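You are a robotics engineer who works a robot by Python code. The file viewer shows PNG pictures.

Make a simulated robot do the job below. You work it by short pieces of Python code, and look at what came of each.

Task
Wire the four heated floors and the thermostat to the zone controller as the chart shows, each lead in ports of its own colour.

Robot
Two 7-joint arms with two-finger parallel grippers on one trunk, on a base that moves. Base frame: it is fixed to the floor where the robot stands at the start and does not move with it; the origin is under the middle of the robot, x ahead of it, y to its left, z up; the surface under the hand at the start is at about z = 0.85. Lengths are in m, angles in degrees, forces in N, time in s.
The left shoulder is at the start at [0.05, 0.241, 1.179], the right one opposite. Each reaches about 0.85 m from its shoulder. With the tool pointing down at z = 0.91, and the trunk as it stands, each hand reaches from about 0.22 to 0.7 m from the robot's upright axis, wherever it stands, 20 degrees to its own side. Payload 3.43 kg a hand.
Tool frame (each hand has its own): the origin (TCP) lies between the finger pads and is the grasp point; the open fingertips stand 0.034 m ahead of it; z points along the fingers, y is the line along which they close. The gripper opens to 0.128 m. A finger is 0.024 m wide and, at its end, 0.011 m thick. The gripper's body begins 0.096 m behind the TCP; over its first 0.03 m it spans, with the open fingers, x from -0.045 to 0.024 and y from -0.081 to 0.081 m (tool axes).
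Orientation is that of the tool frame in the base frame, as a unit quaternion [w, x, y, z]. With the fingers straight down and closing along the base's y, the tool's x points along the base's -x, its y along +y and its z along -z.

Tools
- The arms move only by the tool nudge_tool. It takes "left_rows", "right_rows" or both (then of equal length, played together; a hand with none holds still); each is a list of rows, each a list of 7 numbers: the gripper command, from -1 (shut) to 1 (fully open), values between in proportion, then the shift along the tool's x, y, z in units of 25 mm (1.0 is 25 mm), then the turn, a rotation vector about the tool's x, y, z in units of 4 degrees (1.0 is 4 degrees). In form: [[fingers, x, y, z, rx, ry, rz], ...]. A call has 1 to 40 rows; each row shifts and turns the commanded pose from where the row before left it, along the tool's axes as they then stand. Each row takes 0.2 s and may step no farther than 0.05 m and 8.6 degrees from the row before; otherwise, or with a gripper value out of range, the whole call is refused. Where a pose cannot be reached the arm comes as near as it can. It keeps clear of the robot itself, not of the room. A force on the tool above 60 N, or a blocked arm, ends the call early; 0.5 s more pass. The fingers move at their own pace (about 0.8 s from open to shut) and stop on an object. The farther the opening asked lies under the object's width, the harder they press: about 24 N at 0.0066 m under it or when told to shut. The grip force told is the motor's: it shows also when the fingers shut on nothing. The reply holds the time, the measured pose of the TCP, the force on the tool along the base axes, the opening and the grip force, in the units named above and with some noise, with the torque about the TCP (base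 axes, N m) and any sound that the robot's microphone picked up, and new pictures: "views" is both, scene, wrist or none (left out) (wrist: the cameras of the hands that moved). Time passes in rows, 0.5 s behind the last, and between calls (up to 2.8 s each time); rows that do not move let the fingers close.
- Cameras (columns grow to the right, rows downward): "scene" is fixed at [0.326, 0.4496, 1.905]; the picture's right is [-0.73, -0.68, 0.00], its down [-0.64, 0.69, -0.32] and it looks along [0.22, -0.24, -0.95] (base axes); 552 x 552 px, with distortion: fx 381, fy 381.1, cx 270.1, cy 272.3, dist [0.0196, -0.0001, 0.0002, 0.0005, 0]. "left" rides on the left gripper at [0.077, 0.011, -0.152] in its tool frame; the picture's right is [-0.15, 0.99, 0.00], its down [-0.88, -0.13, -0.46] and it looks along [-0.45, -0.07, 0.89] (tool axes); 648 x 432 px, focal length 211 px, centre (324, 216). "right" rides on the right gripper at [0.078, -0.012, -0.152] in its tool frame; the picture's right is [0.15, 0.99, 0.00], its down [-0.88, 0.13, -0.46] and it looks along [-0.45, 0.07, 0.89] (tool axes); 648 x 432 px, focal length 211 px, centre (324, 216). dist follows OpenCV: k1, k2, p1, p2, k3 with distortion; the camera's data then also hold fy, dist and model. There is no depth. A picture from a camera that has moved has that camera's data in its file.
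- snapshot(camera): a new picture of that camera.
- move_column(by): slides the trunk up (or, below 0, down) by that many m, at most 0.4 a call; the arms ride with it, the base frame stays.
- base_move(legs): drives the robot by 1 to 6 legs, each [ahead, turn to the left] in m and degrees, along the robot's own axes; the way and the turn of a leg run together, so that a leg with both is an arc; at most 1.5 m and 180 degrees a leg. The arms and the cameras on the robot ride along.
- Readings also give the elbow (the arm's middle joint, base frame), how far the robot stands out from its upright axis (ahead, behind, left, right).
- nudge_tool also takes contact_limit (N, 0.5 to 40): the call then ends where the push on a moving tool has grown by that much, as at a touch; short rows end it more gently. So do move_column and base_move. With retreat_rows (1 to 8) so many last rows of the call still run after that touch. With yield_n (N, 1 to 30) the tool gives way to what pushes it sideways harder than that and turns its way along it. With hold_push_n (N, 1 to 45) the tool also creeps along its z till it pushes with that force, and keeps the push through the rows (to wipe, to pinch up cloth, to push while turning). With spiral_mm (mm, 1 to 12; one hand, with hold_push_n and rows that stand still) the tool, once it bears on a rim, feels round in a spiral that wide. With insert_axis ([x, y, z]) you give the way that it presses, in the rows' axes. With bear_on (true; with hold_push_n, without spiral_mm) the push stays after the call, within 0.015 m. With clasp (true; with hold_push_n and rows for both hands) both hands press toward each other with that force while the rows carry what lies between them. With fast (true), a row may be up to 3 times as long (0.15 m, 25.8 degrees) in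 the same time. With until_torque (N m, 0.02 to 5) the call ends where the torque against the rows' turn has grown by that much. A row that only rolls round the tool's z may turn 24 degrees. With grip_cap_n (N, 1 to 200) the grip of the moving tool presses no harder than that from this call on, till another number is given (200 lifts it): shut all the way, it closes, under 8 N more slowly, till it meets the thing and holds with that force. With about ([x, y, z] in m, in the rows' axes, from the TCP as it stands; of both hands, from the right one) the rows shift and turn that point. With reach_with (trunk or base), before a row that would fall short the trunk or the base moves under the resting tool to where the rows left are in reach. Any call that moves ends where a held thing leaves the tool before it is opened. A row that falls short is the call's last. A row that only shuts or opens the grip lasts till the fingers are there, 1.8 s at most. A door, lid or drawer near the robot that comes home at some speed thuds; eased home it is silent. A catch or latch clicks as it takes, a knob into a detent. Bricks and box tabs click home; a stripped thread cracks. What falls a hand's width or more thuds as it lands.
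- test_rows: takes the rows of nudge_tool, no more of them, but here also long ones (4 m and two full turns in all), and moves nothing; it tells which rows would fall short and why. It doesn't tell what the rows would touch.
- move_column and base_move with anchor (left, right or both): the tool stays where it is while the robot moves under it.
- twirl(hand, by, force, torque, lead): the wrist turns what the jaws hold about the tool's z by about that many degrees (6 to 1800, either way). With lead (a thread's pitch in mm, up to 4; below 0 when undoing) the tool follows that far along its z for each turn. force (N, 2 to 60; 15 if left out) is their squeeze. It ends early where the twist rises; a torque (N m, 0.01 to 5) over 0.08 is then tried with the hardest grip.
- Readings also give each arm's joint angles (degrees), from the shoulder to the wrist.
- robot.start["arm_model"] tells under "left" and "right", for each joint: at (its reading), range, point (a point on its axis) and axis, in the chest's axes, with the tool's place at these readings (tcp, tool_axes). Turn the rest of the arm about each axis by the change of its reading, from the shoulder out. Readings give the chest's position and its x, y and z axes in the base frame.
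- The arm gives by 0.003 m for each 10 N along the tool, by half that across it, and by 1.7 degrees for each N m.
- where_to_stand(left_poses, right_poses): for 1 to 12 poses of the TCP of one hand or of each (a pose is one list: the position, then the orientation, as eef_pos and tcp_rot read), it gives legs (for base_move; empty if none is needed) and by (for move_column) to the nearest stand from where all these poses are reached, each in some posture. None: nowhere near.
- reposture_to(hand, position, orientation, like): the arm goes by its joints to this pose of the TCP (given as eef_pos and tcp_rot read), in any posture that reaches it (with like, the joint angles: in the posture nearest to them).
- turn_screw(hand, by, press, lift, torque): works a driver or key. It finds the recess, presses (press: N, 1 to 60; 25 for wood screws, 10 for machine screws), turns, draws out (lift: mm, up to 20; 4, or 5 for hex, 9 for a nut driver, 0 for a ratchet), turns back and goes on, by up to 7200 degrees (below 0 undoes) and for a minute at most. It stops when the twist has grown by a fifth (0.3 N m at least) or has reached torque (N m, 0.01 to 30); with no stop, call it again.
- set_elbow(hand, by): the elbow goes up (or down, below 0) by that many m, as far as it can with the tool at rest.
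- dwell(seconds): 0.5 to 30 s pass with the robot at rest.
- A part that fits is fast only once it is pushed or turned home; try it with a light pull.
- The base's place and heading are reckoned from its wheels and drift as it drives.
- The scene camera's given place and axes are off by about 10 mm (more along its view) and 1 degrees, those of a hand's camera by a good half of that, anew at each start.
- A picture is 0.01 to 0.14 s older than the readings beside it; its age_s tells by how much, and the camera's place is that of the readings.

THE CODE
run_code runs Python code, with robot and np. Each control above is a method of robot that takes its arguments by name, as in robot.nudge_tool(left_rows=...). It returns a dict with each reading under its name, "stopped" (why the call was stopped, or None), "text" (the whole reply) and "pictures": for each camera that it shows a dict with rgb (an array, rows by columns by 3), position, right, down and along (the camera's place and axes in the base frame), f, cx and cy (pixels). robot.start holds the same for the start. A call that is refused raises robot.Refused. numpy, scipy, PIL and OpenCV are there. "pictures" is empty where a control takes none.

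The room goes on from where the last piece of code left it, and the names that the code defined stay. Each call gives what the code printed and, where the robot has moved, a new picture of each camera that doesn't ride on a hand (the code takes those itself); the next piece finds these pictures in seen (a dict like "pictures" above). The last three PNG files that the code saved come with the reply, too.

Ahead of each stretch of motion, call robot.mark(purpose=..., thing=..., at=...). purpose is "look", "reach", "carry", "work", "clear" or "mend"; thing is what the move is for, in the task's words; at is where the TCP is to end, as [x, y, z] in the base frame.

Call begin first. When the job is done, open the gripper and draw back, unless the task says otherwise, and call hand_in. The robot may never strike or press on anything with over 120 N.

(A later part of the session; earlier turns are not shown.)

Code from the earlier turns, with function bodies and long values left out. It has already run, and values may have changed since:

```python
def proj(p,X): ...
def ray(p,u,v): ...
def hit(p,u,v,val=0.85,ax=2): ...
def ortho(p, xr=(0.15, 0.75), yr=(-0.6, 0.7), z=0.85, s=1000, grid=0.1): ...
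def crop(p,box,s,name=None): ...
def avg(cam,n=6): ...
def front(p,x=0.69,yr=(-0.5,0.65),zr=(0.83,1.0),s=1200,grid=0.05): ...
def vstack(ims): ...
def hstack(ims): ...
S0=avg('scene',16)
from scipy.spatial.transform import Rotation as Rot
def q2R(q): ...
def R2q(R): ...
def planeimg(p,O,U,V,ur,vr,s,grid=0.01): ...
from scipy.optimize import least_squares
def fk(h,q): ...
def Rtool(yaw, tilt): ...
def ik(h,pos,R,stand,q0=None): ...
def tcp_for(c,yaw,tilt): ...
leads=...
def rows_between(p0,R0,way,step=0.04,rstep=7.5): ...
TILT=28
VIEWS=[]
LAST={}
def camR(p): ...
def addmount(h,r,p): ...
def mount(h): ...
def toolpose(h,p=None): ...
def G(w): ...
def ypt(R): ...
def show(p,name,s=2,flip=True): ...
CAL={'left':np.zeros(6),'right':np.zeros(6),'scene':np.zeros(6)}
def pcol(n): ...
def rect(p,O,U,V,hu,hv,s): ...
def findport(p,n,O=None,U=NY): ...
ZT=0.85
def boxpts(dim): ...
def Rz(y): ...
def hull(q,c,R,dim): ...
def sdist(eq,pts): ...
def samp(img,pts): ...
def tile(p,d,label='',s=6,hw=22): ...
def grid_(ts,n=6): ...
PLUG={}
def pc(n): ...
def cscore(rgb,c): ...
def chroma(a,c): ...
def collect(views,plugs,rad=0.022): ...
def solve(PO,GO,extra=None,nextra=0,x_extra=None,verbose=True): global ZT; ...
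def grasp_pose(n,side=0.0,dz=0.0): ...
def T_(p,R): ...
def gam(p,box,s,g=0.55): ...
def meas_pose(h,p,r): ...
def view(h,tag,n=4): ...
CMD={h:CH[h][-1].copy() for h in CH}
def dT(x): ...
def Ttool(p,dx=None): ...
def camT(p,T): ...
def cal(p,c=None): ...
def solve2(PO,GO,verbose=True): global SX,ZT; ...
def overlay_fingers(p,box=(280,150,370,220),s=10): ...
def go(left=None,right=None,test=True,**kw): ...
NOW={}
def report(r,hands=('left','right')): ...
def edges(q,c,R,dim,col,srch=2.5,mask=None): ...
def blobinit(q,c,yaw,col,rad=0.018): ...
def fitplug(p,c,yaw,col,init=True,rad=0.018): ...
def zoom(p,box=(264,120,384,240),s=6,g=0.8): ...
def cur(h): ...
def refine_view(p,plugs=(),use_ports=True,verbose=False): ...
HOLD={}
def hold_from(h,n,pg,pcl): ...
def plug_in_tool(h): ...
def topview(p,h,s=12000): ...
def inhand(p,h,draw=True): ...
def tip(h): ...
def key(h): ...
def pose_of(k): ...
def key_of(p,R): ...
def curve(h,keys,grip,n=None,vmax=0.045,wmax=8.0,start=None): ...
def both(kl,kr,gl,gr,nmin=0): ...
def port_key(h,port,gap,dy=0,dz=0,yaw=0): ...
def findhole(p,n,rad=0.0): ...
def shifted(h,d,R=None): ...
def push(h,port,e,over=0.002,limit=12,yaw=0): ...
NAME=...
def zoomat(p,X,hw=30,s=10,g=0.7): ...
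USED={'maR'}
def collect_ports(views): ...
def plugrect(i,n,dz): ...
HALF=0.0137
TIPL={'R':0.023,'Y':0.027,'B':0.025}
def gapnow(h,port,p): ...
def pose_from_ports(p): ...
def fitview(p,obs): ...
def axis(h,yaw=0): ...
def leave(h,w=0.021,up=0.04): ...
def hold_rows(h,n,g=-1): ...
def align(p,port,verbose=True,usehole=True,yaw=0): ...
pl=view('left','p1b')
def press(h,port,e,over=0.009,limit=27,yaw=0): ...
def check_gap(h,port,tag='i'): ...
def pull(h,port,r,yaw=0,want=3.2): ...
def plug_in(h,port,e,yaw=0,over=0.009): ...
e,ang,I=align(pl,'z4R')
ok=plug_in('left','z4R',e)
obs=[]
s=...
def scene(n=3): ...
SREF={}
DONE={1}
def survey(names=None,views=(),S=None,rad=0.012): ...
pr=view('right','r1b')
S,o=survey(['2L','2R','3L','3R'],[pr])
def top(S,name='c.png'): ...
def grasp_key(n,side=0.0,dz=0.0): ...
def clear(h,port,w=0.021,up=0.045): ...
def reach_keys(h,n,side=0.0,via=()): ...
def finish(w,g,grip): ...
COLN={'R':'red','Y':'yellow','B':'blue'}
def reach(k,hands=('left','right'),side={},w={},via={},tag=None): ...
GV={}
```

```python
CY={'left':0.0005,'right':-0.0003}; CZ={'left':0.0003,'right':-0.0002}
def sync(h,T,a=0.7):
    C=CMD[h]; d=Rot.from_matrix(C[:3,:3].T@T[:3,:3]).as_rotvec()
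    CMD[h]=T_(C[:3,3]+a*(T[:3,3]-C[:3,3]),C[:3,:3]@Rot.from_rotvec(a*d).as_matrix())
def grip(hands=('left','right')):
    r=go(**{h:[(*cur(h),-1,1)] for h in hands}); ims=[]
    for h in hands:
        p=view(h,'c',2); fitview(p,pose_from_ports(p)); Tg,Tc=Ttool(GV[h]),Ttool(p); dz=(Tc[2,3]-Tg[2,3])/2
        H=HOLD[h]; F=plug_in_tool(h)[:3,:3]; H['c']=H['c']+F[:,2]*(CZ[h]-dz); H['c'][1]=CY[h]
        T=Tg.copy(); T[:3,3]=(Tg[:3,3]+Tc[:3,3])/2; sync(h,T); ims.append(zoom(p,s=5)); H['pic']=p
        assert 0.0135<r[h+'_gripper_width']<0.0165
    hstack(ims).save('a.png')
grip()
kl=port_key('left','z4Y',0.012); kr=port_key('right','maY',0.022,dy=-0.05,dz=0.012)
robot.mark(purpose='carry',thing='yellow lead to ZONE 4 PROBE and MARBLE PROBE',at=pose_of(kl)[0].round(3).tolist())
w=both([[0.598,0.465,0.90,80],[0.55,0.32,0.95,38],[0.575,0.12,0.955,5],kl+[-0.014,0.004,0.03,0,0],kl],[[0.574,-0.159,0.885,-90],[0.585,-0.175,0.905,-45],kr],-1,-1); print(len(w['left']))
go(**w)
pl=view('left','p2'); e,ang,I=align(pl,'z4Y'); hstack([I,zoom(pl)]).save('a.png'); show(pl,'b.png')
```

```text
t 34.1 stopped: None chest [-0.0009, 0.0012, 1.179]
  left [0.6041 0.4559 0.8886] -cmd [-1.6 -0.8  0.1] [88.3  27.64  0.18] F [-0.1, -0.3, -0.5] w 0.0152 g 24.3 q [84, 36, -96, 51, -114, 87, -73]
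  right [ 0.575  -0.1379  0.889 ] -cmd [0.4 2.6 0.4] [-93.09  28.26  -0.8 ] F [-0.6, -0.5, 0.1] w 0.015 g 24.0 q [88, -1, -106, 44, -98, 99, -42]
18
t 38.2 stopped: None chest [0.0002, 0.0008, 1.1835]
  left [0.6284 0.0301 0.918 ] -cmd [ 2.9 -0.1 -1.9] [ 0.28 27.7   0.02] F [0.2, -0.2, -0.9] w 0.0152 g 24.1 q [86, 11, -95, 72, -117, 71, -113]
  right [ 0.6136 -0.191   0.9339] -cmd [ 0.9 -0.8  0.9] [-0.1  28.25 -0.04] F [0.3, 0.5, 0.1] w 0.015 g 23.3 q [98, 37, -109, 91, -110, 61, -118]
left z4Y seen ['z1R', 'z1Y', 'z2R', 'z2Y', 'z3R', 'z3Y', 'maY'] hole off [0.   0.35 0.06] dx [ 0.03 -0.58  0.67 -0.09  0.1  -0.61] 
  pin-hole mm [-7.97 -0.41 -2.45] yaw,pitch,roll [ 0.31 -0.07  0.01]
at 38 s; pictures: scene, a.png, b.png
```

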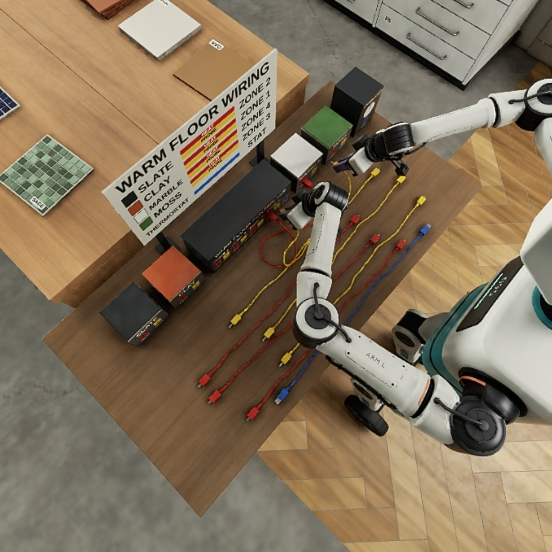

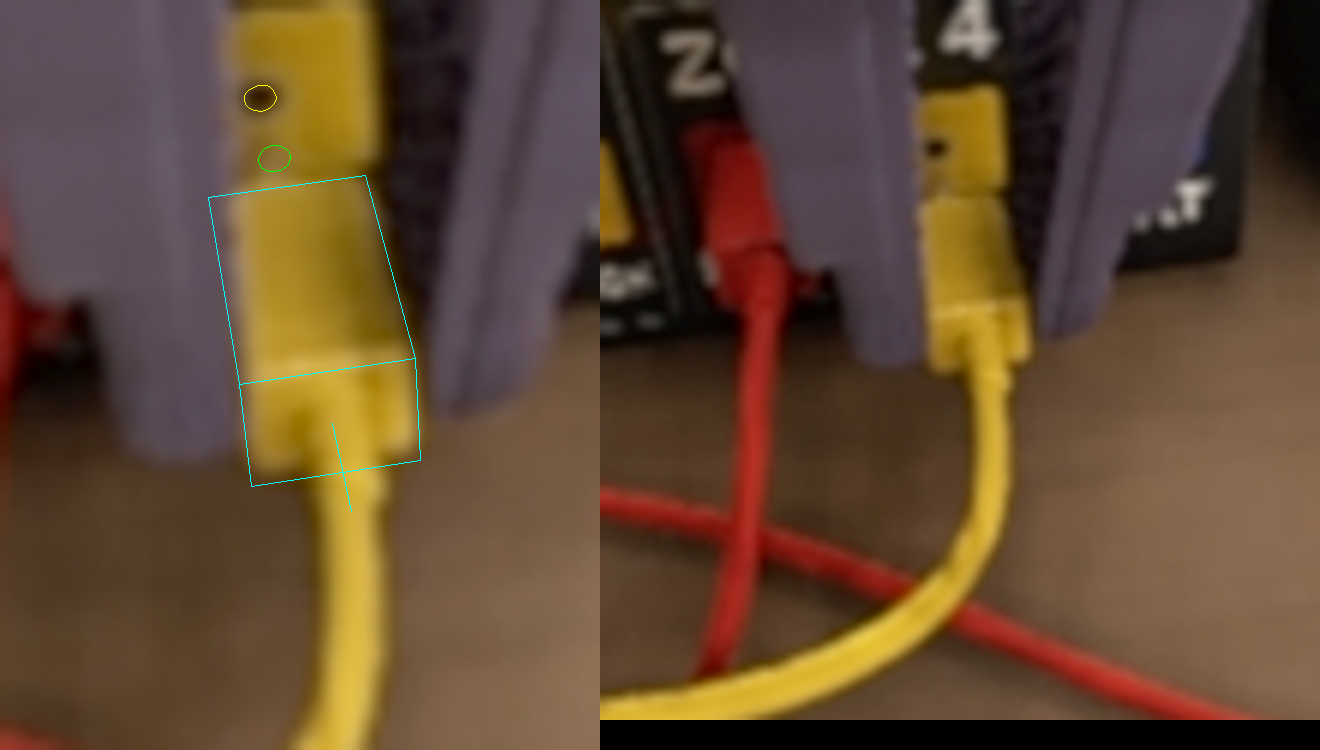

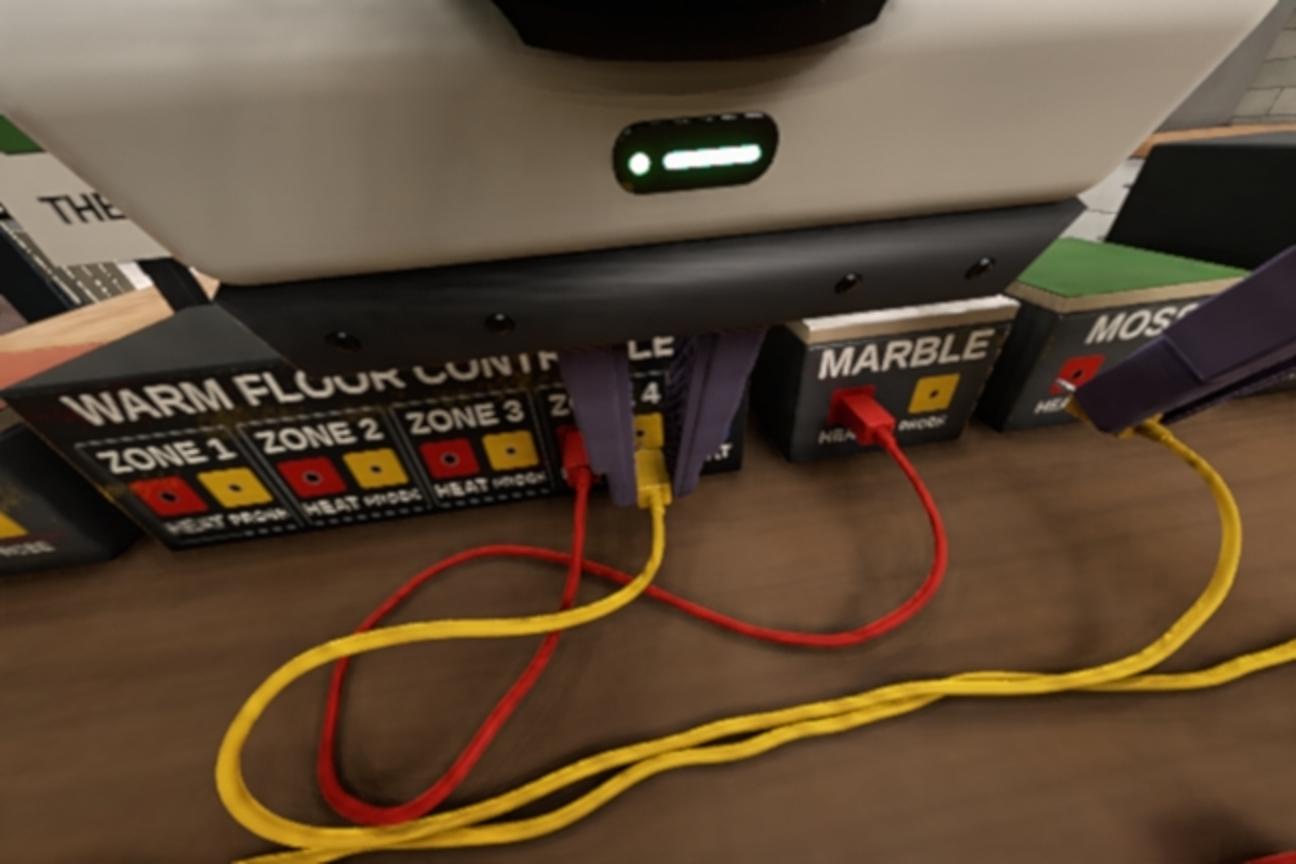

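```python
HOLD['left']['c']+=plug_in_tool('left')[:3,2]*0.0003; CZ['left']=0.0006
p=robot.snapshot(camera='left'); print(p['taken'],p['pictures']['left']['position'],pl['position'])
pl2=view('left','p2b'); print(np.abs(pl2['rgb'].astype(float)-pl['rgb']).mean()); e,ang,I=align(pl2,'z4Y')
print(LAST['r']['text'])
```

```text
[0.4883 0.0405 1.0156] [0.4883 0.0405 1.0156]
0.7420731881572931
left z4Y seen ['z1R', 'z1Y', 'z2R', 'z2Y', 'z3R', 'z3Y', 'maY'] hole off [0.   0.35 0.06] dx [ 0.03 -0.58  0.67 -0.07  0.1  -0.6 ] 
  pin-hole mm [-7.97 -0.4  -2.15] yaw,pitch,roll [ 0.31 -0.07  0.01]
t: 38.2
left_eef_pos: [0.6282, 0.0303, 0.9185]
left_tcp_rot: [0.239, -0.003, 0.971, 0.001]
left_force: [0.2, -0.2, -0.9]
left_ft_torque: [-0.01, 0.04, -0.04]
left_gripper_width: 0.0152
left_grip_force: 24.1
left_joint angles: [86.5, 11.0, -95.2, 71.9, -117.0, 71.1, -112.9]
left_elbow: [0.357, 0.2825, 1.1611]
right_eef_pos: [0.6131, -0.1912, 0.9348]
right_tcp_rot: [0.244, 0.001, 0.97, -0.001]
right_force: [0.3, 0.5, 0.1]
right_ft_torque: [0.02, 0.0, 0.0]
right_gripper_width: 0.015
right_grip_force: 23.3
right_joint angles: [97.8, 36.6, -108.6, 91.2, -109.5, 60.7, -117.5]
right_elbow: [0.3071, -0.4133, 1.2126]
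left joints allow a turn about the tool's z of: [60.0, -310.0]
right joints allow a turn about the tool's z of: [330.0, -60.0]
trunk travel left (down, up): [-0.35, 0.051]
robot x, y, heading: [-0.0009, -0.0029, 0.0]
stands out: [0.655, 0.28, 0.344, 0.481]
chest position: [0.0002, 0.0008, 1.1835]
chest axes: [[1.0, 0.0, 0.0001], [0.0, 1.0, 0.0], [-0.0001, 0.0, 1.0]]
at 38 s; pictures: none, as the robot has not moved
```

```python
def close_in(h,port,e,gap=0.004,yaw=0,ang=None):
    p,R=cur(h); F=Rz(yaw); el=F.T@e; p1=p+F@np.array([max(-el[0]-gap,0),-el[1],-el[2]])
    go(**{h:[(p1,R,-1,2)]}); v=view(h,'q'); return align(v,port,yaw=yaw)
e,ang,I=close_in('left','z4Y',e); I.save('a.png')
```

```text
t 39.2 stopped: None chest [0.0003, 0.0008, 1.1835]
  left [0.6327 0.0308 0.9211] -cmd [ 3.3  0.3 -0.9] [ 0.34 27.64  0.  ] F [-0.7, 0.3, -1.0] w 0.0152 g 24.4 q [87, 11, -95, 71, -116, 71, -114]
left z4Y seen ['z1R', 'z1Y', 'z2R', 'z2Y', 'z3R', 'z3Y', 'maY'] hole off [0.   0.58 0.42] dx [ 0.77 -1.35  0.9  -0.5   0.24  0.47] 
  pin-hole mm [-4.21 -0.42  0.45] yaw,pitch,roll [ 0.33 -0.01  0.04]
at 39 s; pictures: scene, a.png
```

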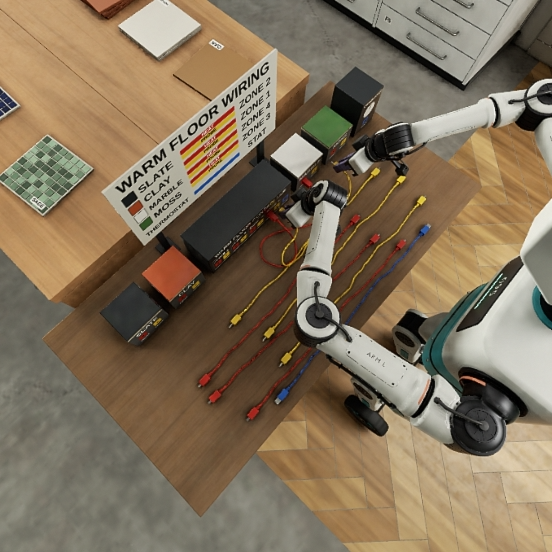

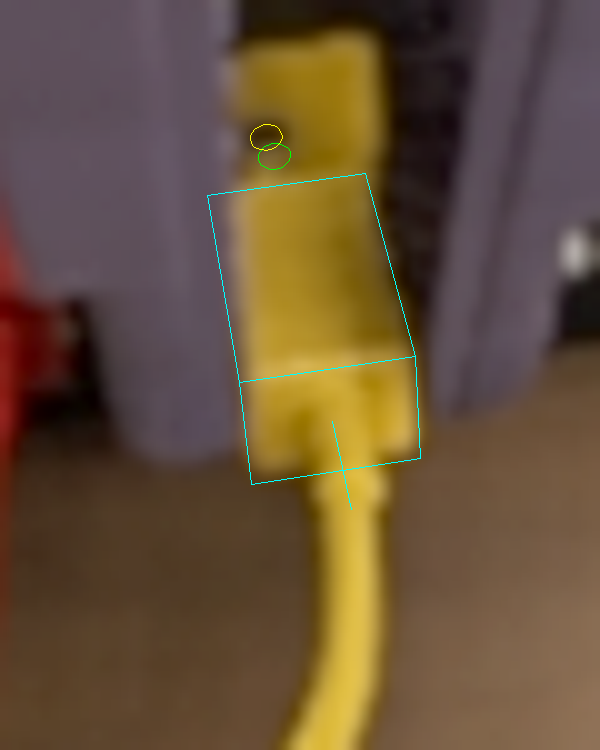

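```python
e,ang,I=align(VIEWS[-1],'z4Y',usehole=False)
def press(h,port,e,over=0.009,limit=27,yaw=0):
    col=HOLD[h]['col']; p,R=cur(h); F=Rz(yaw); el=F.T@e; L=TIPL[col]-HALF
    p1=p+F@np.array([-el[0]-0.0025,-el[1],-el[2]]); home=p1+F[:,0]*(0.0025+L); p2=home+F[:,0]*over
    robot.mark(purpose='work',thing=f"press the plug home in {NAME[port]}",at=home.round(3).tolist())
    n=int(np.ceil((0.0025+L+over)/0.004))
    r=go(**{h:[(p1,R,-1,1 if -el[0]<0.007 else 2),(p2,R,-1,n),(p2,R,-1,1)]},contact_limit=limit)
    if r['stopped']: CMD[h][:3,:3]=R
    HOLD[h]['home']=home; return r
def plug_in(h,port,e,yaw=0,over=0.009):
    r=press(h,port,e,yaw=yaw,over=over); g0,_=check_gap(h,port)
    if r['stopped'] or 'snap' not in r['text']: print('NO SNAP or stopped: look first'); return False
    r=pull(h,port,r,yaw,want=4.3); g1,p=check_gap(h,port); USED.add(port)
    return abs((g1-g0)@Rz(yaw)[:,0])<0.0007
ok=plug_in('left','z4Y',e); print(ok); zoom(VIEWS[-1]).save('a.png')
```

```text
left z4Y seen ['z1R', 'z1Y', 'z2R', 'z2Y', 'z3R', 'z3Y', 'maY'] hole off [0.   0.58 0.41] dx [ 0.67 -1.19  0.93  0.06  0.23  0.43] 
  pin-hole mm [-4.11 -0.28  0.47] yaw,pitch,roll [ 0.31 -0.01  0.01]
t 41.2 stopped: None chest [-0.0026, 0.0007, 1.1823]
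  >> heard: snap
  left [0.6472 0.0302 0.922 ] -cmd [-8.6 -0.7  0.5] [ 0.32 26.19  0.24] F [-20.4, 3.9, 4.2] w 0.0152 g 23.9 q [86, 8, -94, 62, -114, 71, -120]
  plug face - port mm [-2.64  0.01  1.27]
t 42.5 stopped: None chest [-0.0002, -0.0013, 1.1839]
  left [0.6467 0.0306 0.921 ] -cmd [ 1.8 -0.2 -0.6] [ 0.34 27.54  0.08] F [-1.7, 1.2, 1.6] w 0.0152 g 23.7 q [87, 9, -95, 66, -115, 70, -117]
  k 0.44 mean force [-2.51, 1.5, 1.41]
  plug face - port mm [-2.76  0.03  0.98]
True
at 43 s; pictures: scene, a.png
```

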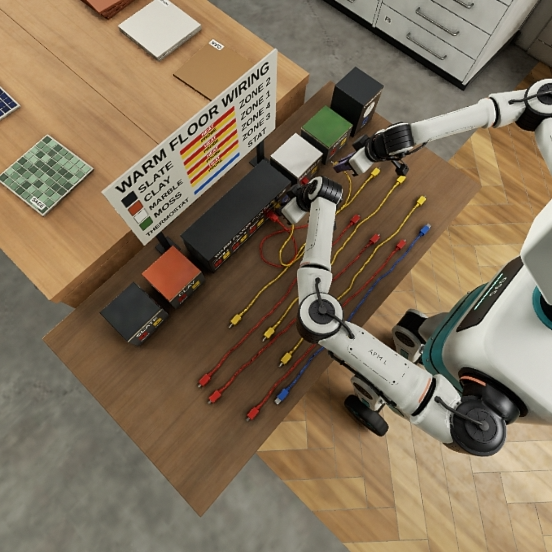

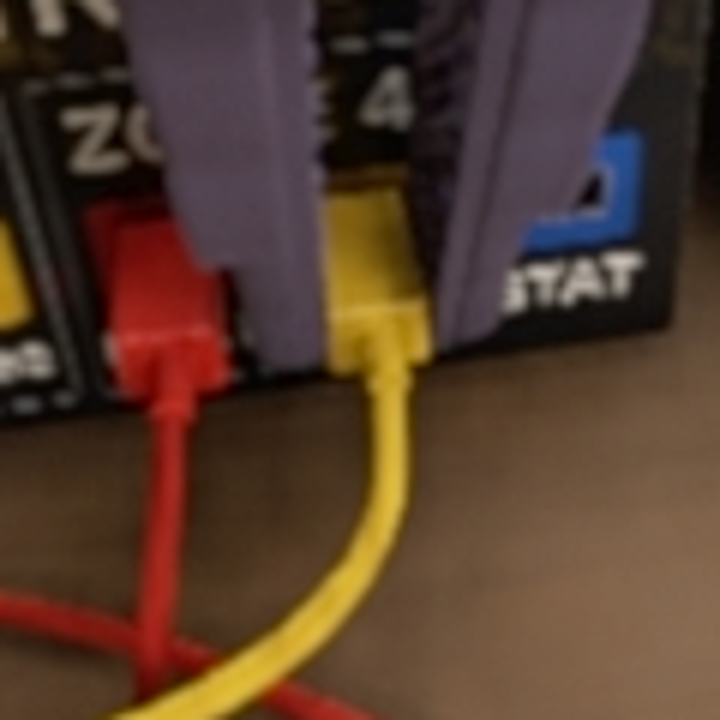

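```python
t=shifted('left',[-0.003,0,0]); r=go(left=[(*t,-1,1),(*t,-1,3)]); print(r.get('left_mean force')); check_gap('left','z4Y')
def pull(h,port,r,yaw=0,want=3.5,k=0.00053):
    F=Rz(yaw); p,R=cur(h); f=-np.array(r[h+'_force'])@F[:,0]; home=HOLD[h]['home']
    t=p-F[:,0]*(f+want)*k
    robot.mark(purpose='work',thing=f"light pull on the plug in {NAME[port]}",at=home.round(3).tolist())
    r=go(**{h:[(t,R,-1,3),(t,R,-1,3)]}); print('  mean force',r.get(h+'_mean force')); return r
def plug_in(h,port,e,yaw=0,over=0.009):
    r=press(h,port,e,yaw=yaw,over=over); g0,_=check_gap(h,port)
    if r['stopped'] or 'snap' not in r['text']: print('NO SNAP or stopped: look first'); return False
    r=pull(h,port,r,yaw); g1,p=check_gap(h,port); USED.add(port)
    return abs((g1-g0)@Rz(yaw)[:,0])<0.0007 and np.array(r[h+'_mean force'])@Rz(yaw)[:,0]>1.2
pr=view('right','w'); fitview(pr,pose_from_ports(pr)); S,o=survey(['3L','3R','4L','4R'],[pr]); top(S); show(pr,'b.png')
```

```text
t 43.4 stopped: None chest [0.0012, 0.0005, 1.1841]
  left [0.6468 0.0307 0.9202] -cmd [ 4.9 -0.1 -1.3] [ 0.23 28.16 -0.17] F [5.5, -1.1, 1.3] w 0.0152 g 23.9 q [87, 9, -95, 67, -116, 70, -116]
[5.12, -0.76, 0.67]
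  plug face - port mm [-2.89  0.14  0.88]
3L | scene [ 0.  -0.1] -0deg rms 0.16 cov 0.67 | right -
3R | scene [0.1 0.1] -0deg rms 0.21 cov 0.60 | right [-0.   0.7] 3deg rms 0.54 cov 0.74
4L | scene [-0.2  0.1] -1deg rms 0.26 cov 0.70 | right -
4R | scene [  0.2 -10.1] 0deg rms 0.46 cov 0.54 | right -
at 43 s; pictures: scene, c.png, b.png
```

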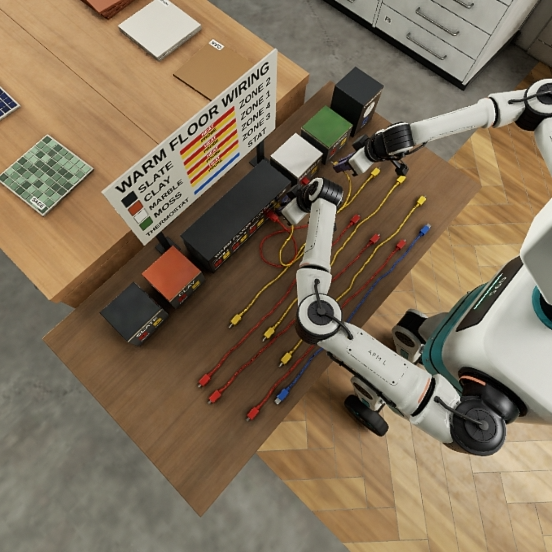

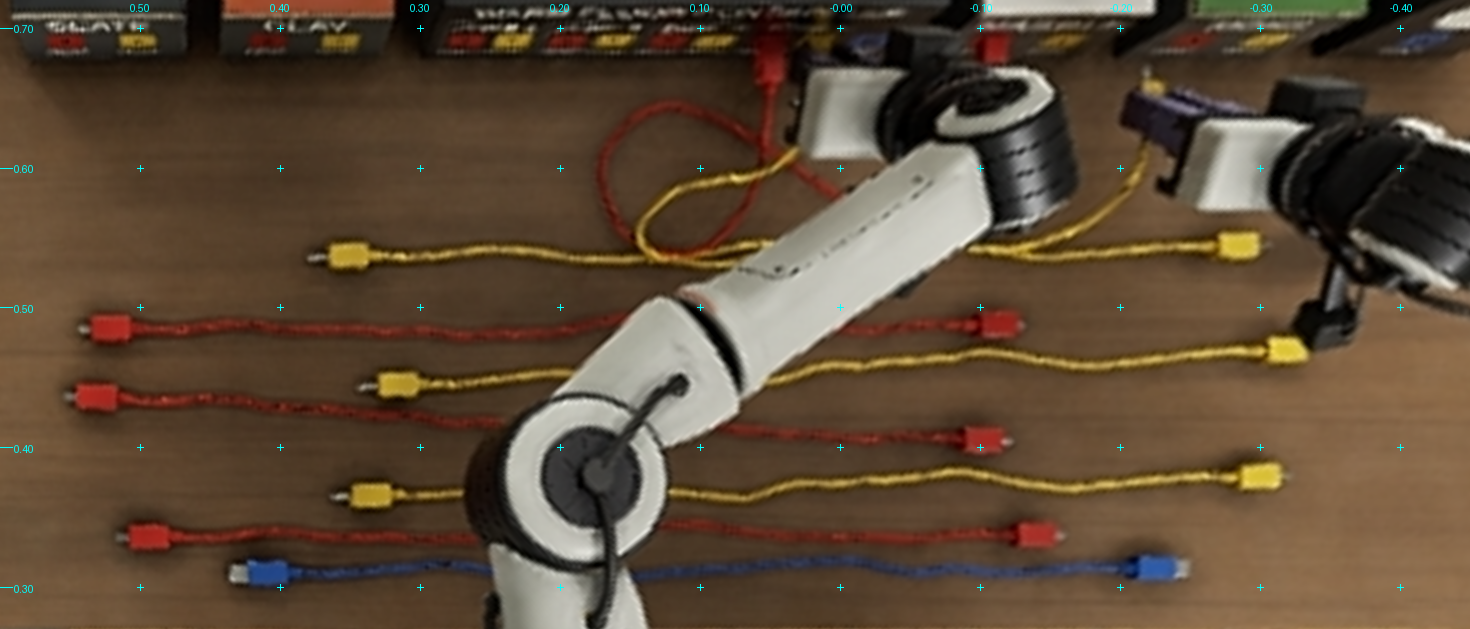

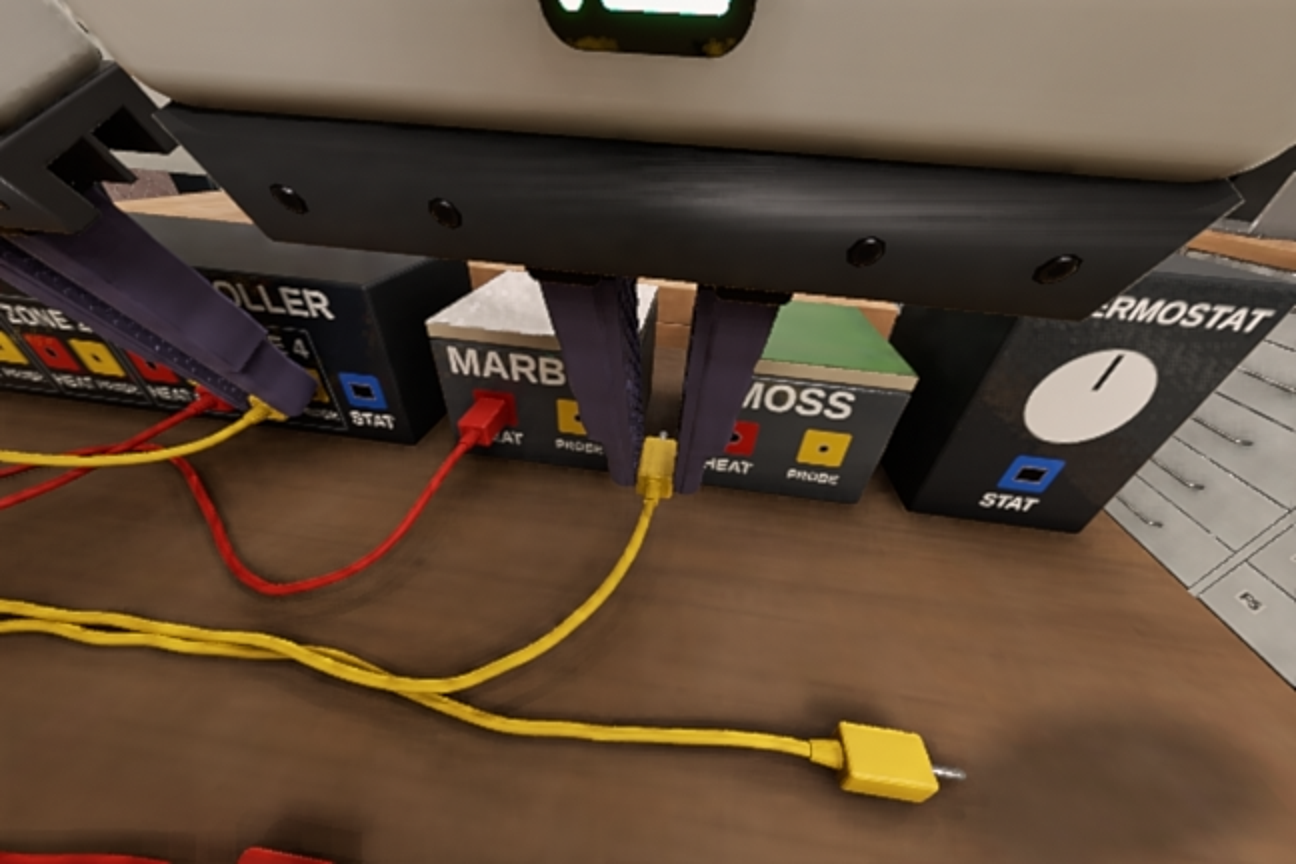

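```python
def clear(h,port,w=0.021,to=None,yaw=0,up=0.04):
    # open, leave along the fingers, then bend off toward the next job
    F=Rz(yaw); p,R=cur(h); f=np.array(LAST['r'].get(h+'_mean force',[0,0,0]))@F[:,0]
    p=p+F[:,0]*max(f,0)*0.0003
    lv=[(p,R,G(w),1),(p-R[:,2]*up*0.35,R,G(w),1),(p-R[:,2]*up,R,G(w),1)]
    if to is not None:
        k0=key_of(*lv[-1][:2]); k1=np.r_[k0[:4]+np.array(to),TILT]; mid=(k0+k1)/2+np.r_[-R[:,2]*0.012,0,0]
        lv+=curve(h,[mid,k1],G(0.028),start=k0)
    robot.mark(purpose='clear',thing=f'plug in {NAME[port]}',at=lv[-1][0].round(3).tolist()); r=go(**{h:lv}); sync(h,NOW[h],0.6); return r
def to_port(h,port,gap=0.011,yaw=0,via=None):
    k=port_key(h,port,gap,yaw=yaw); k0=key(h)
    robot.mark(purpose='carry',thing=f"{COLN[HOLD[h]['col']]} plug to {NAME[port]}",at=pose_of(k)[0].round(3).tolist())
    go(**{h:curve(h,(via or [])+[k],-1,n=max(4,len(curve(h,(via or [])+[k],-1))))})
    p=view(h,'p'); e,ang,I=align(p,port,usehole=(h=='right'),yaw=yaw); hstack([I,zoom(p)]).save('a.png'); show(p,'b.png'); return e
clear('left','z4Y',to=[-0.02,0.09,0.02,12])
e=to_port('right','maY')
```

```text
t 45.1 stopped: None chest [0.0008, 0.0004, 1.1841]
  left [0.6073 0.1164 0.9772] -cmd [ 2.3 -1.1  0.3] [12.29 27.67  0.06] F [-0.2, 0.5, -0.2] w 0.028 g 0.1 q [93, 24, -93, 86, -114, 81, -103]
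t 46.3 stopped: None chest [0.0007, 0.0005, 1.1841]
  right [ 0.6231 -0.141   0.9212] -cmd [-0.7 -0.8  0.2] [-0.14 28.23 -0.11] F [0.3, -0.2, 0.3] w 0.015 g 24.0 q [96, 28, -108, 85, -110, 61, -114]
right maY seen ['z1Y', 'z2R', 'z2Y', 'z3R', 'stat', 'moR', 'moY', 'th'] hole off [ 0.    0.02 -0.06] dx [ 0.05  0.52 -0.06  1.2   0.    0.77] 
  pin-hole mm [-11.02  -0.57   0.16] yaw,pitch,roll [-0.21  0.12 -0.15]
at 46 s; pictures: scene, a.png, b.png
```

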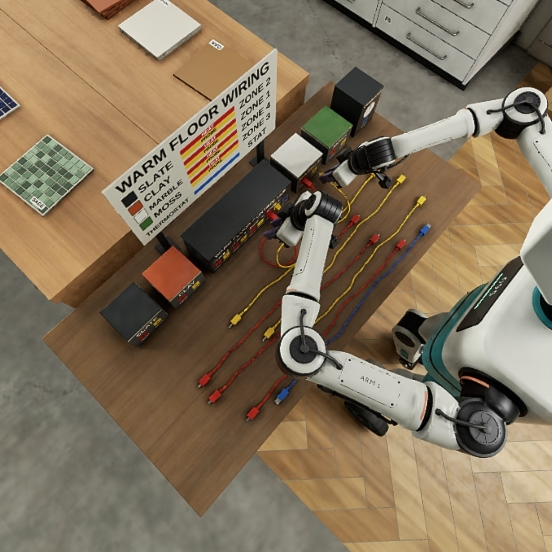

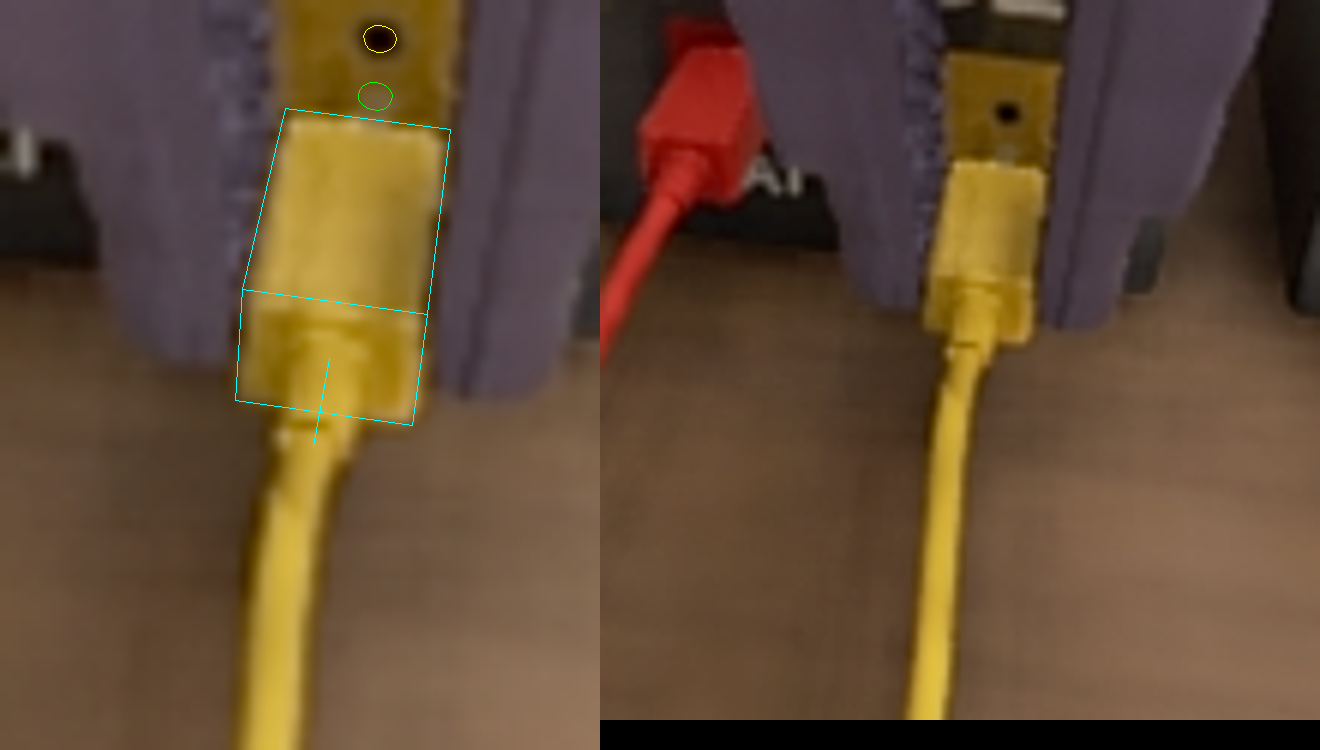

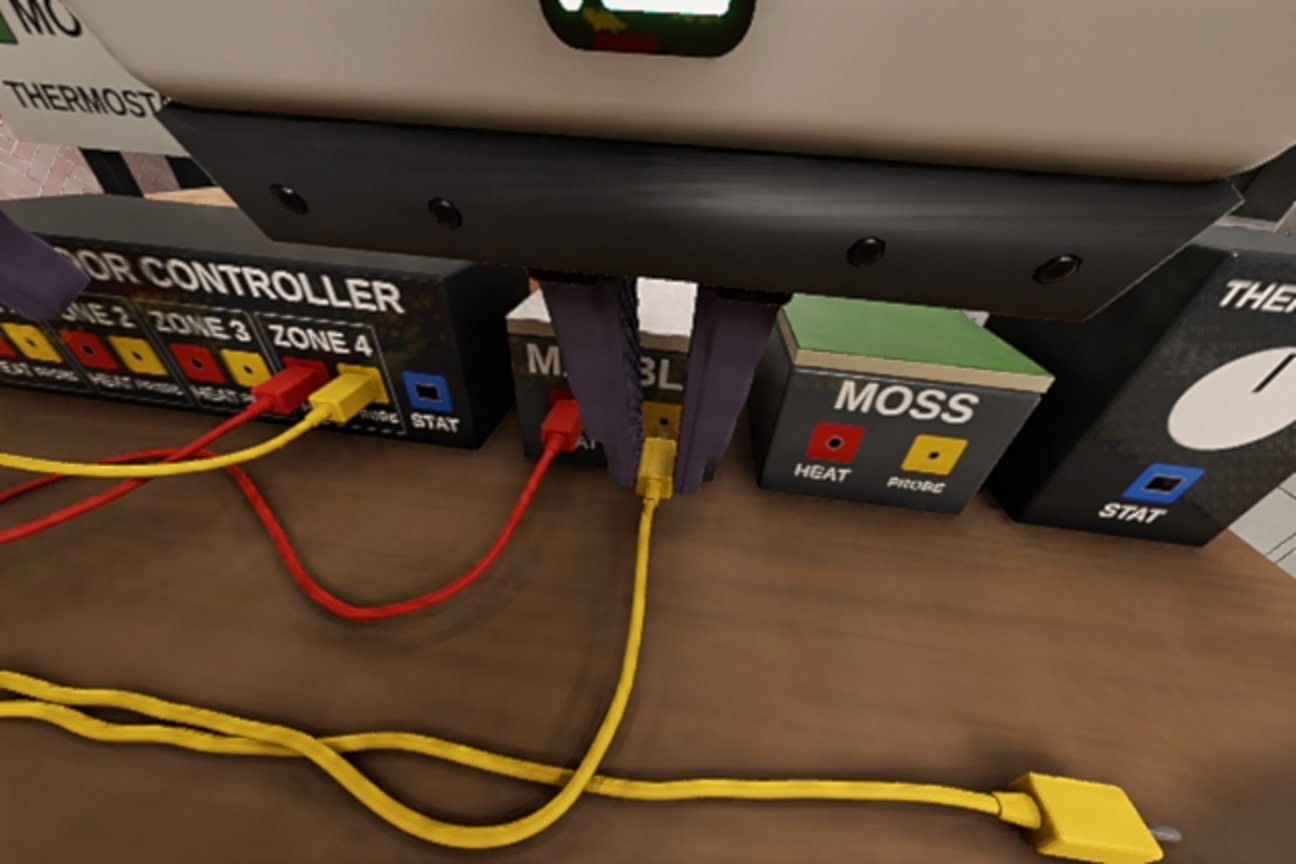

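```python
ok=plug_in('right','maY',e); print(ok); zoom(VIEWS[-1]).save('a.png')
SREF.pop('4R',None)
pl=view('left','w'); fitview(pl,pose_from_ports(pl)); S,o=survey(['3L','3R','4L','4R'],[pl,VIEWS[-2]]); top(S)
```

```text
t 48.4 stopped: None chest [-0.0021, -0.0005, 1.1823]
  >> heard: snap
  right [ 0.65   -0.1397  0.9217] -cmd [-7.1 -0.   0.9] [-0.17 27.11 -0.3 ] F [-15.8, -3.0, 4.4] w 0.015 g 24.6 q [94, 24, -106, 76, -106, 61, -121]
  plug face - port mm [ 1.16  0.34 -0.56]
t 49.7 stopped: None chest [0.0009, -0.0002, 1.1832]
  right [ 0.6485 -0.1403  0.9214] -cmd [ 1.7 -0.7  0.6] [-0.13 28.36 -0.06] F [5.0, 0.1, -0.9] w 0.015 g 24.1 q [94, 25, -107, 78, -108, 60, -119]
  mean force [3.87, -0.07, -1.17]
  plug face - port mm [ 1.    0.28 -0.63]
True
3L | scene [-0.  -0.2] -0deg rms 0.16 cov 0.67 | left [ 0. -1.] 0deg rms 0.17 cov 0.71 | right -
3R | scene - | left - | right -
4L | scene [-0.3  0.1] -1deg rms 0.25 cov 0.70 | left - | right -
4R | scene [0.8 0.2] 1deg rms 0.44 cov 0.64 | left - | right -
at 50 s; pictures: scene, a.png, c.png
```

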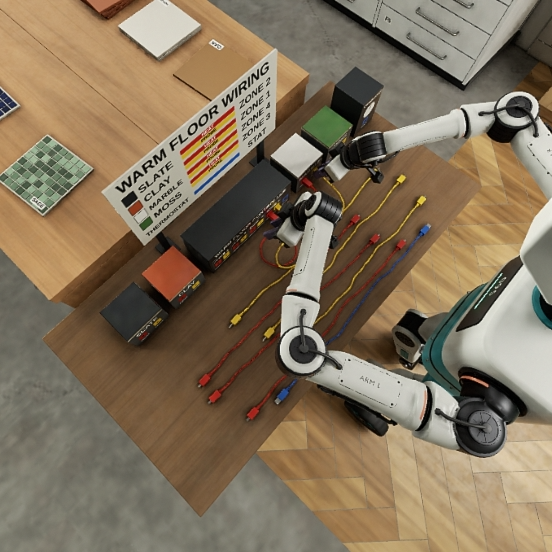

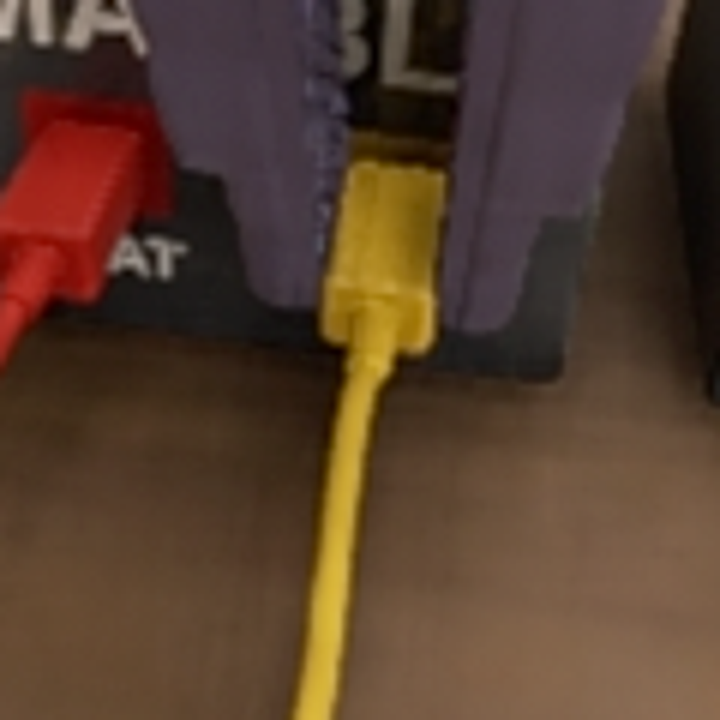

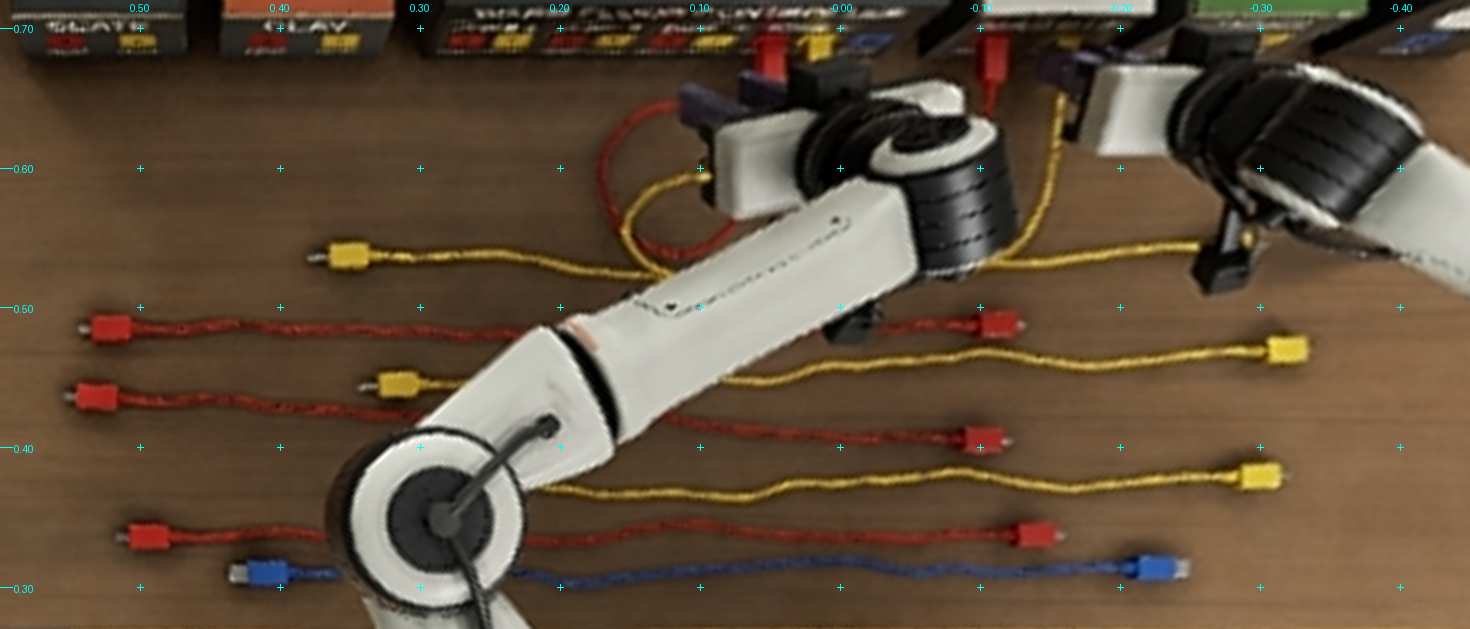

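```python
DONE.add(2); CZ={'left':0.0002,'right':0.0}
def hold_from(h,n,pg,pcl=None):
    d=fitplug(pg,pc(n),PLUG[n]['yaw'],PLUG[n]['col'],rad=0.006); c=pc(n)
    if d is not None and d['rms']<0.4: c=c+0.4*(d['c']-c)
    Tg=Ttool(pg); loc=Tg[:3,:3].T@(c-Tg[:3,3]); tl=ypt(Tg[:3,:3])[1]
    print(h,n,'seen-model',None if d is None else (((d['c']-pc(n))*1000).round(1),round(float(d['rms']),2),round(float(d['cov']),2)),'in tool',(loc*1000).round(2),'tilt',round(tl,2))
    HOLD[h]=dict(n=n,col=PLUG[n]['col'],c=np.array([loc[0],0,loc[2]]),tilt=tl); return d
clear('right','maY',to=[-0.025,-0.035,0.015,-15])
pr=view('right','w'); fitview(pr,pose_from_ports(pr)); S,o=survey(['3L','3R','4R'],[pl,pr]); show(pr,'b.png')
```

```text
t 51.3 stopped: None chest [0.0003, 0.0003, 1.1822]
  right [ 0.6038 -0.171   0.9725] -cmd [-0.9 -0.5  1.4] [-15.18  28.1   -0.08] F [0.6, -0.3, -0.8] w 0.0281 g 0.1 q [101, 30, -106, 91, -108, 73, -100]
3L | scene [ 0.2 -0.2] -0deg rms 0.16 cov 0.67 | left [ 0. -1.] 0deg rms 0.17 cov 0.71 | right -
3R | scene [ 0. -0.] 2deg rms 0.15 cov 0.64 | left - | right [0.1 0.9] 2deg rms 0.26 cov 0.72
4R | scene [0.8 2. ] -0deg rms 0.45 cov 0.64 | left - | right -
at 51 s; pictures: scene, b.png
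```

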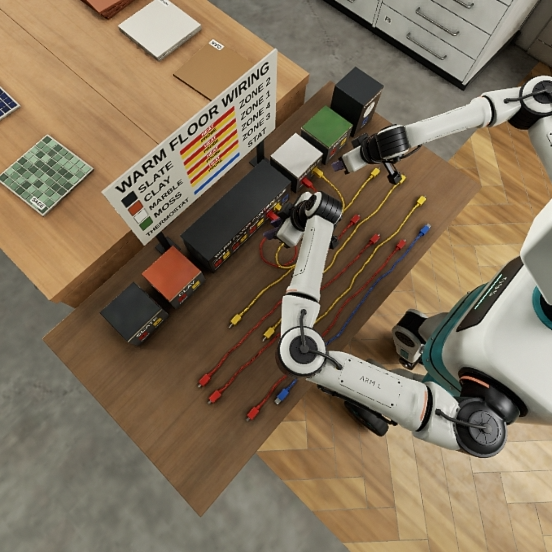

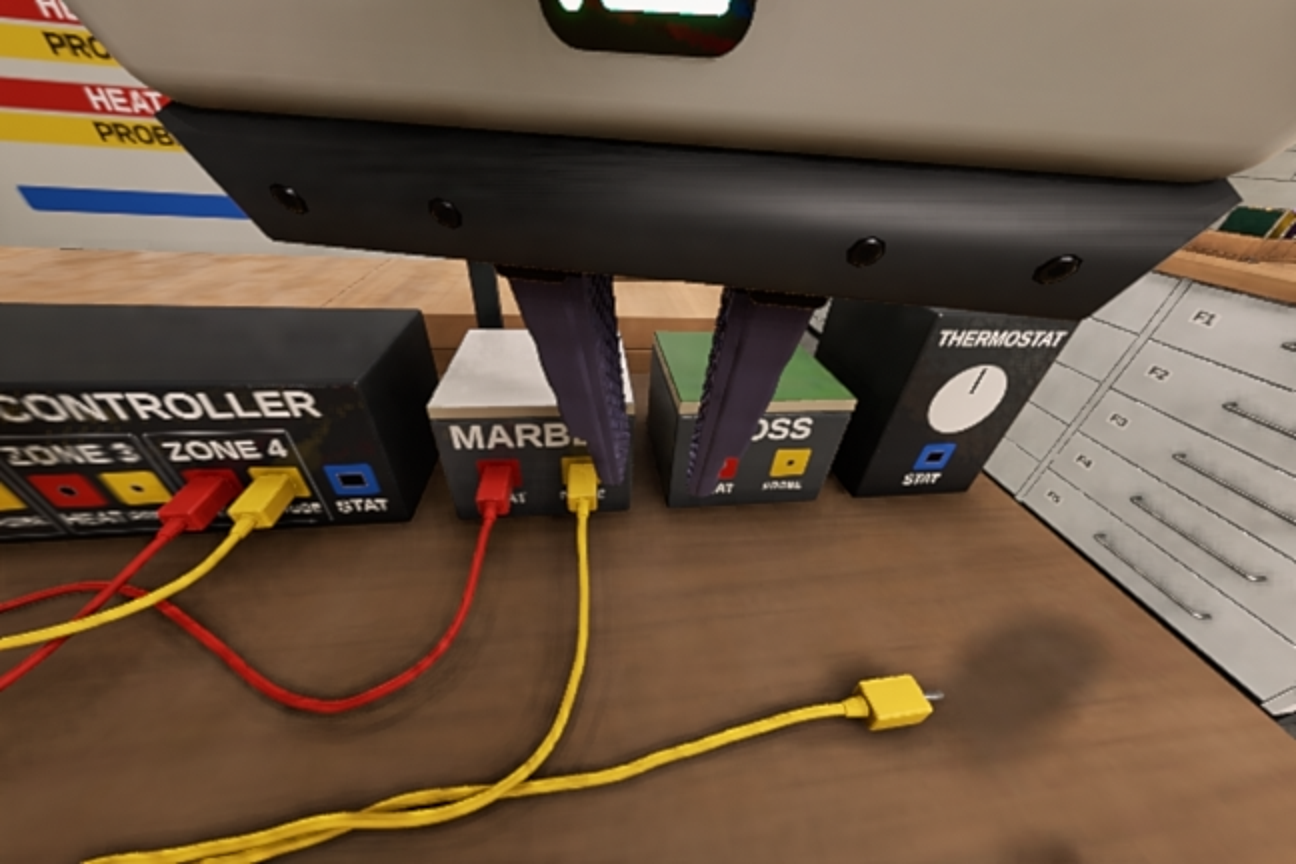

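```python
PLUG['3R']['xy']+=[0,0.0006]; PLUG['3R']['yaw']=-90; PLUG['3L']['xy']+=[0,-0.0004]
reach(3,via={'left':[[0.575,0.24,0.945,52]],'right':[[0.58,-0.23,0.94,-52]]})
```

```text
t 55.5 stopped: None chest [0.0011, -0.0002, 1.1829]
  left [0.5371 0.3347 0.8876] -cmd [ 0.3  0.4 -0.9] [90.75 27.93 -0.07] F [0.2, 0.0, -0.9] w 0.028 g 0.0 q [86, 36, -100, 79, -111, 97, -45]
  right [ 0.5429 -0.2625  0.8865] -cmd [-0.9  0.3 -2. ] [-90.04  28.    -0.19] F [-0.3, 0.0, 0.0] w 0.0281 g 0.1 q [92, 25, -110, 75, -101, 94, -39]
left 3L seen-model (array([-0.4, -2. ,  0. ]), 0.45, 0.63) in tool [-1.9  -0.01 32.74] tilt 28.01
right 3R seen-model (array([-0.1,  0.6,  0. ]), 0.25, 0.56) in tool [-2.05  0.39 32.71] tilt 28.0
at 55 s; pictures: scene, a.png
```

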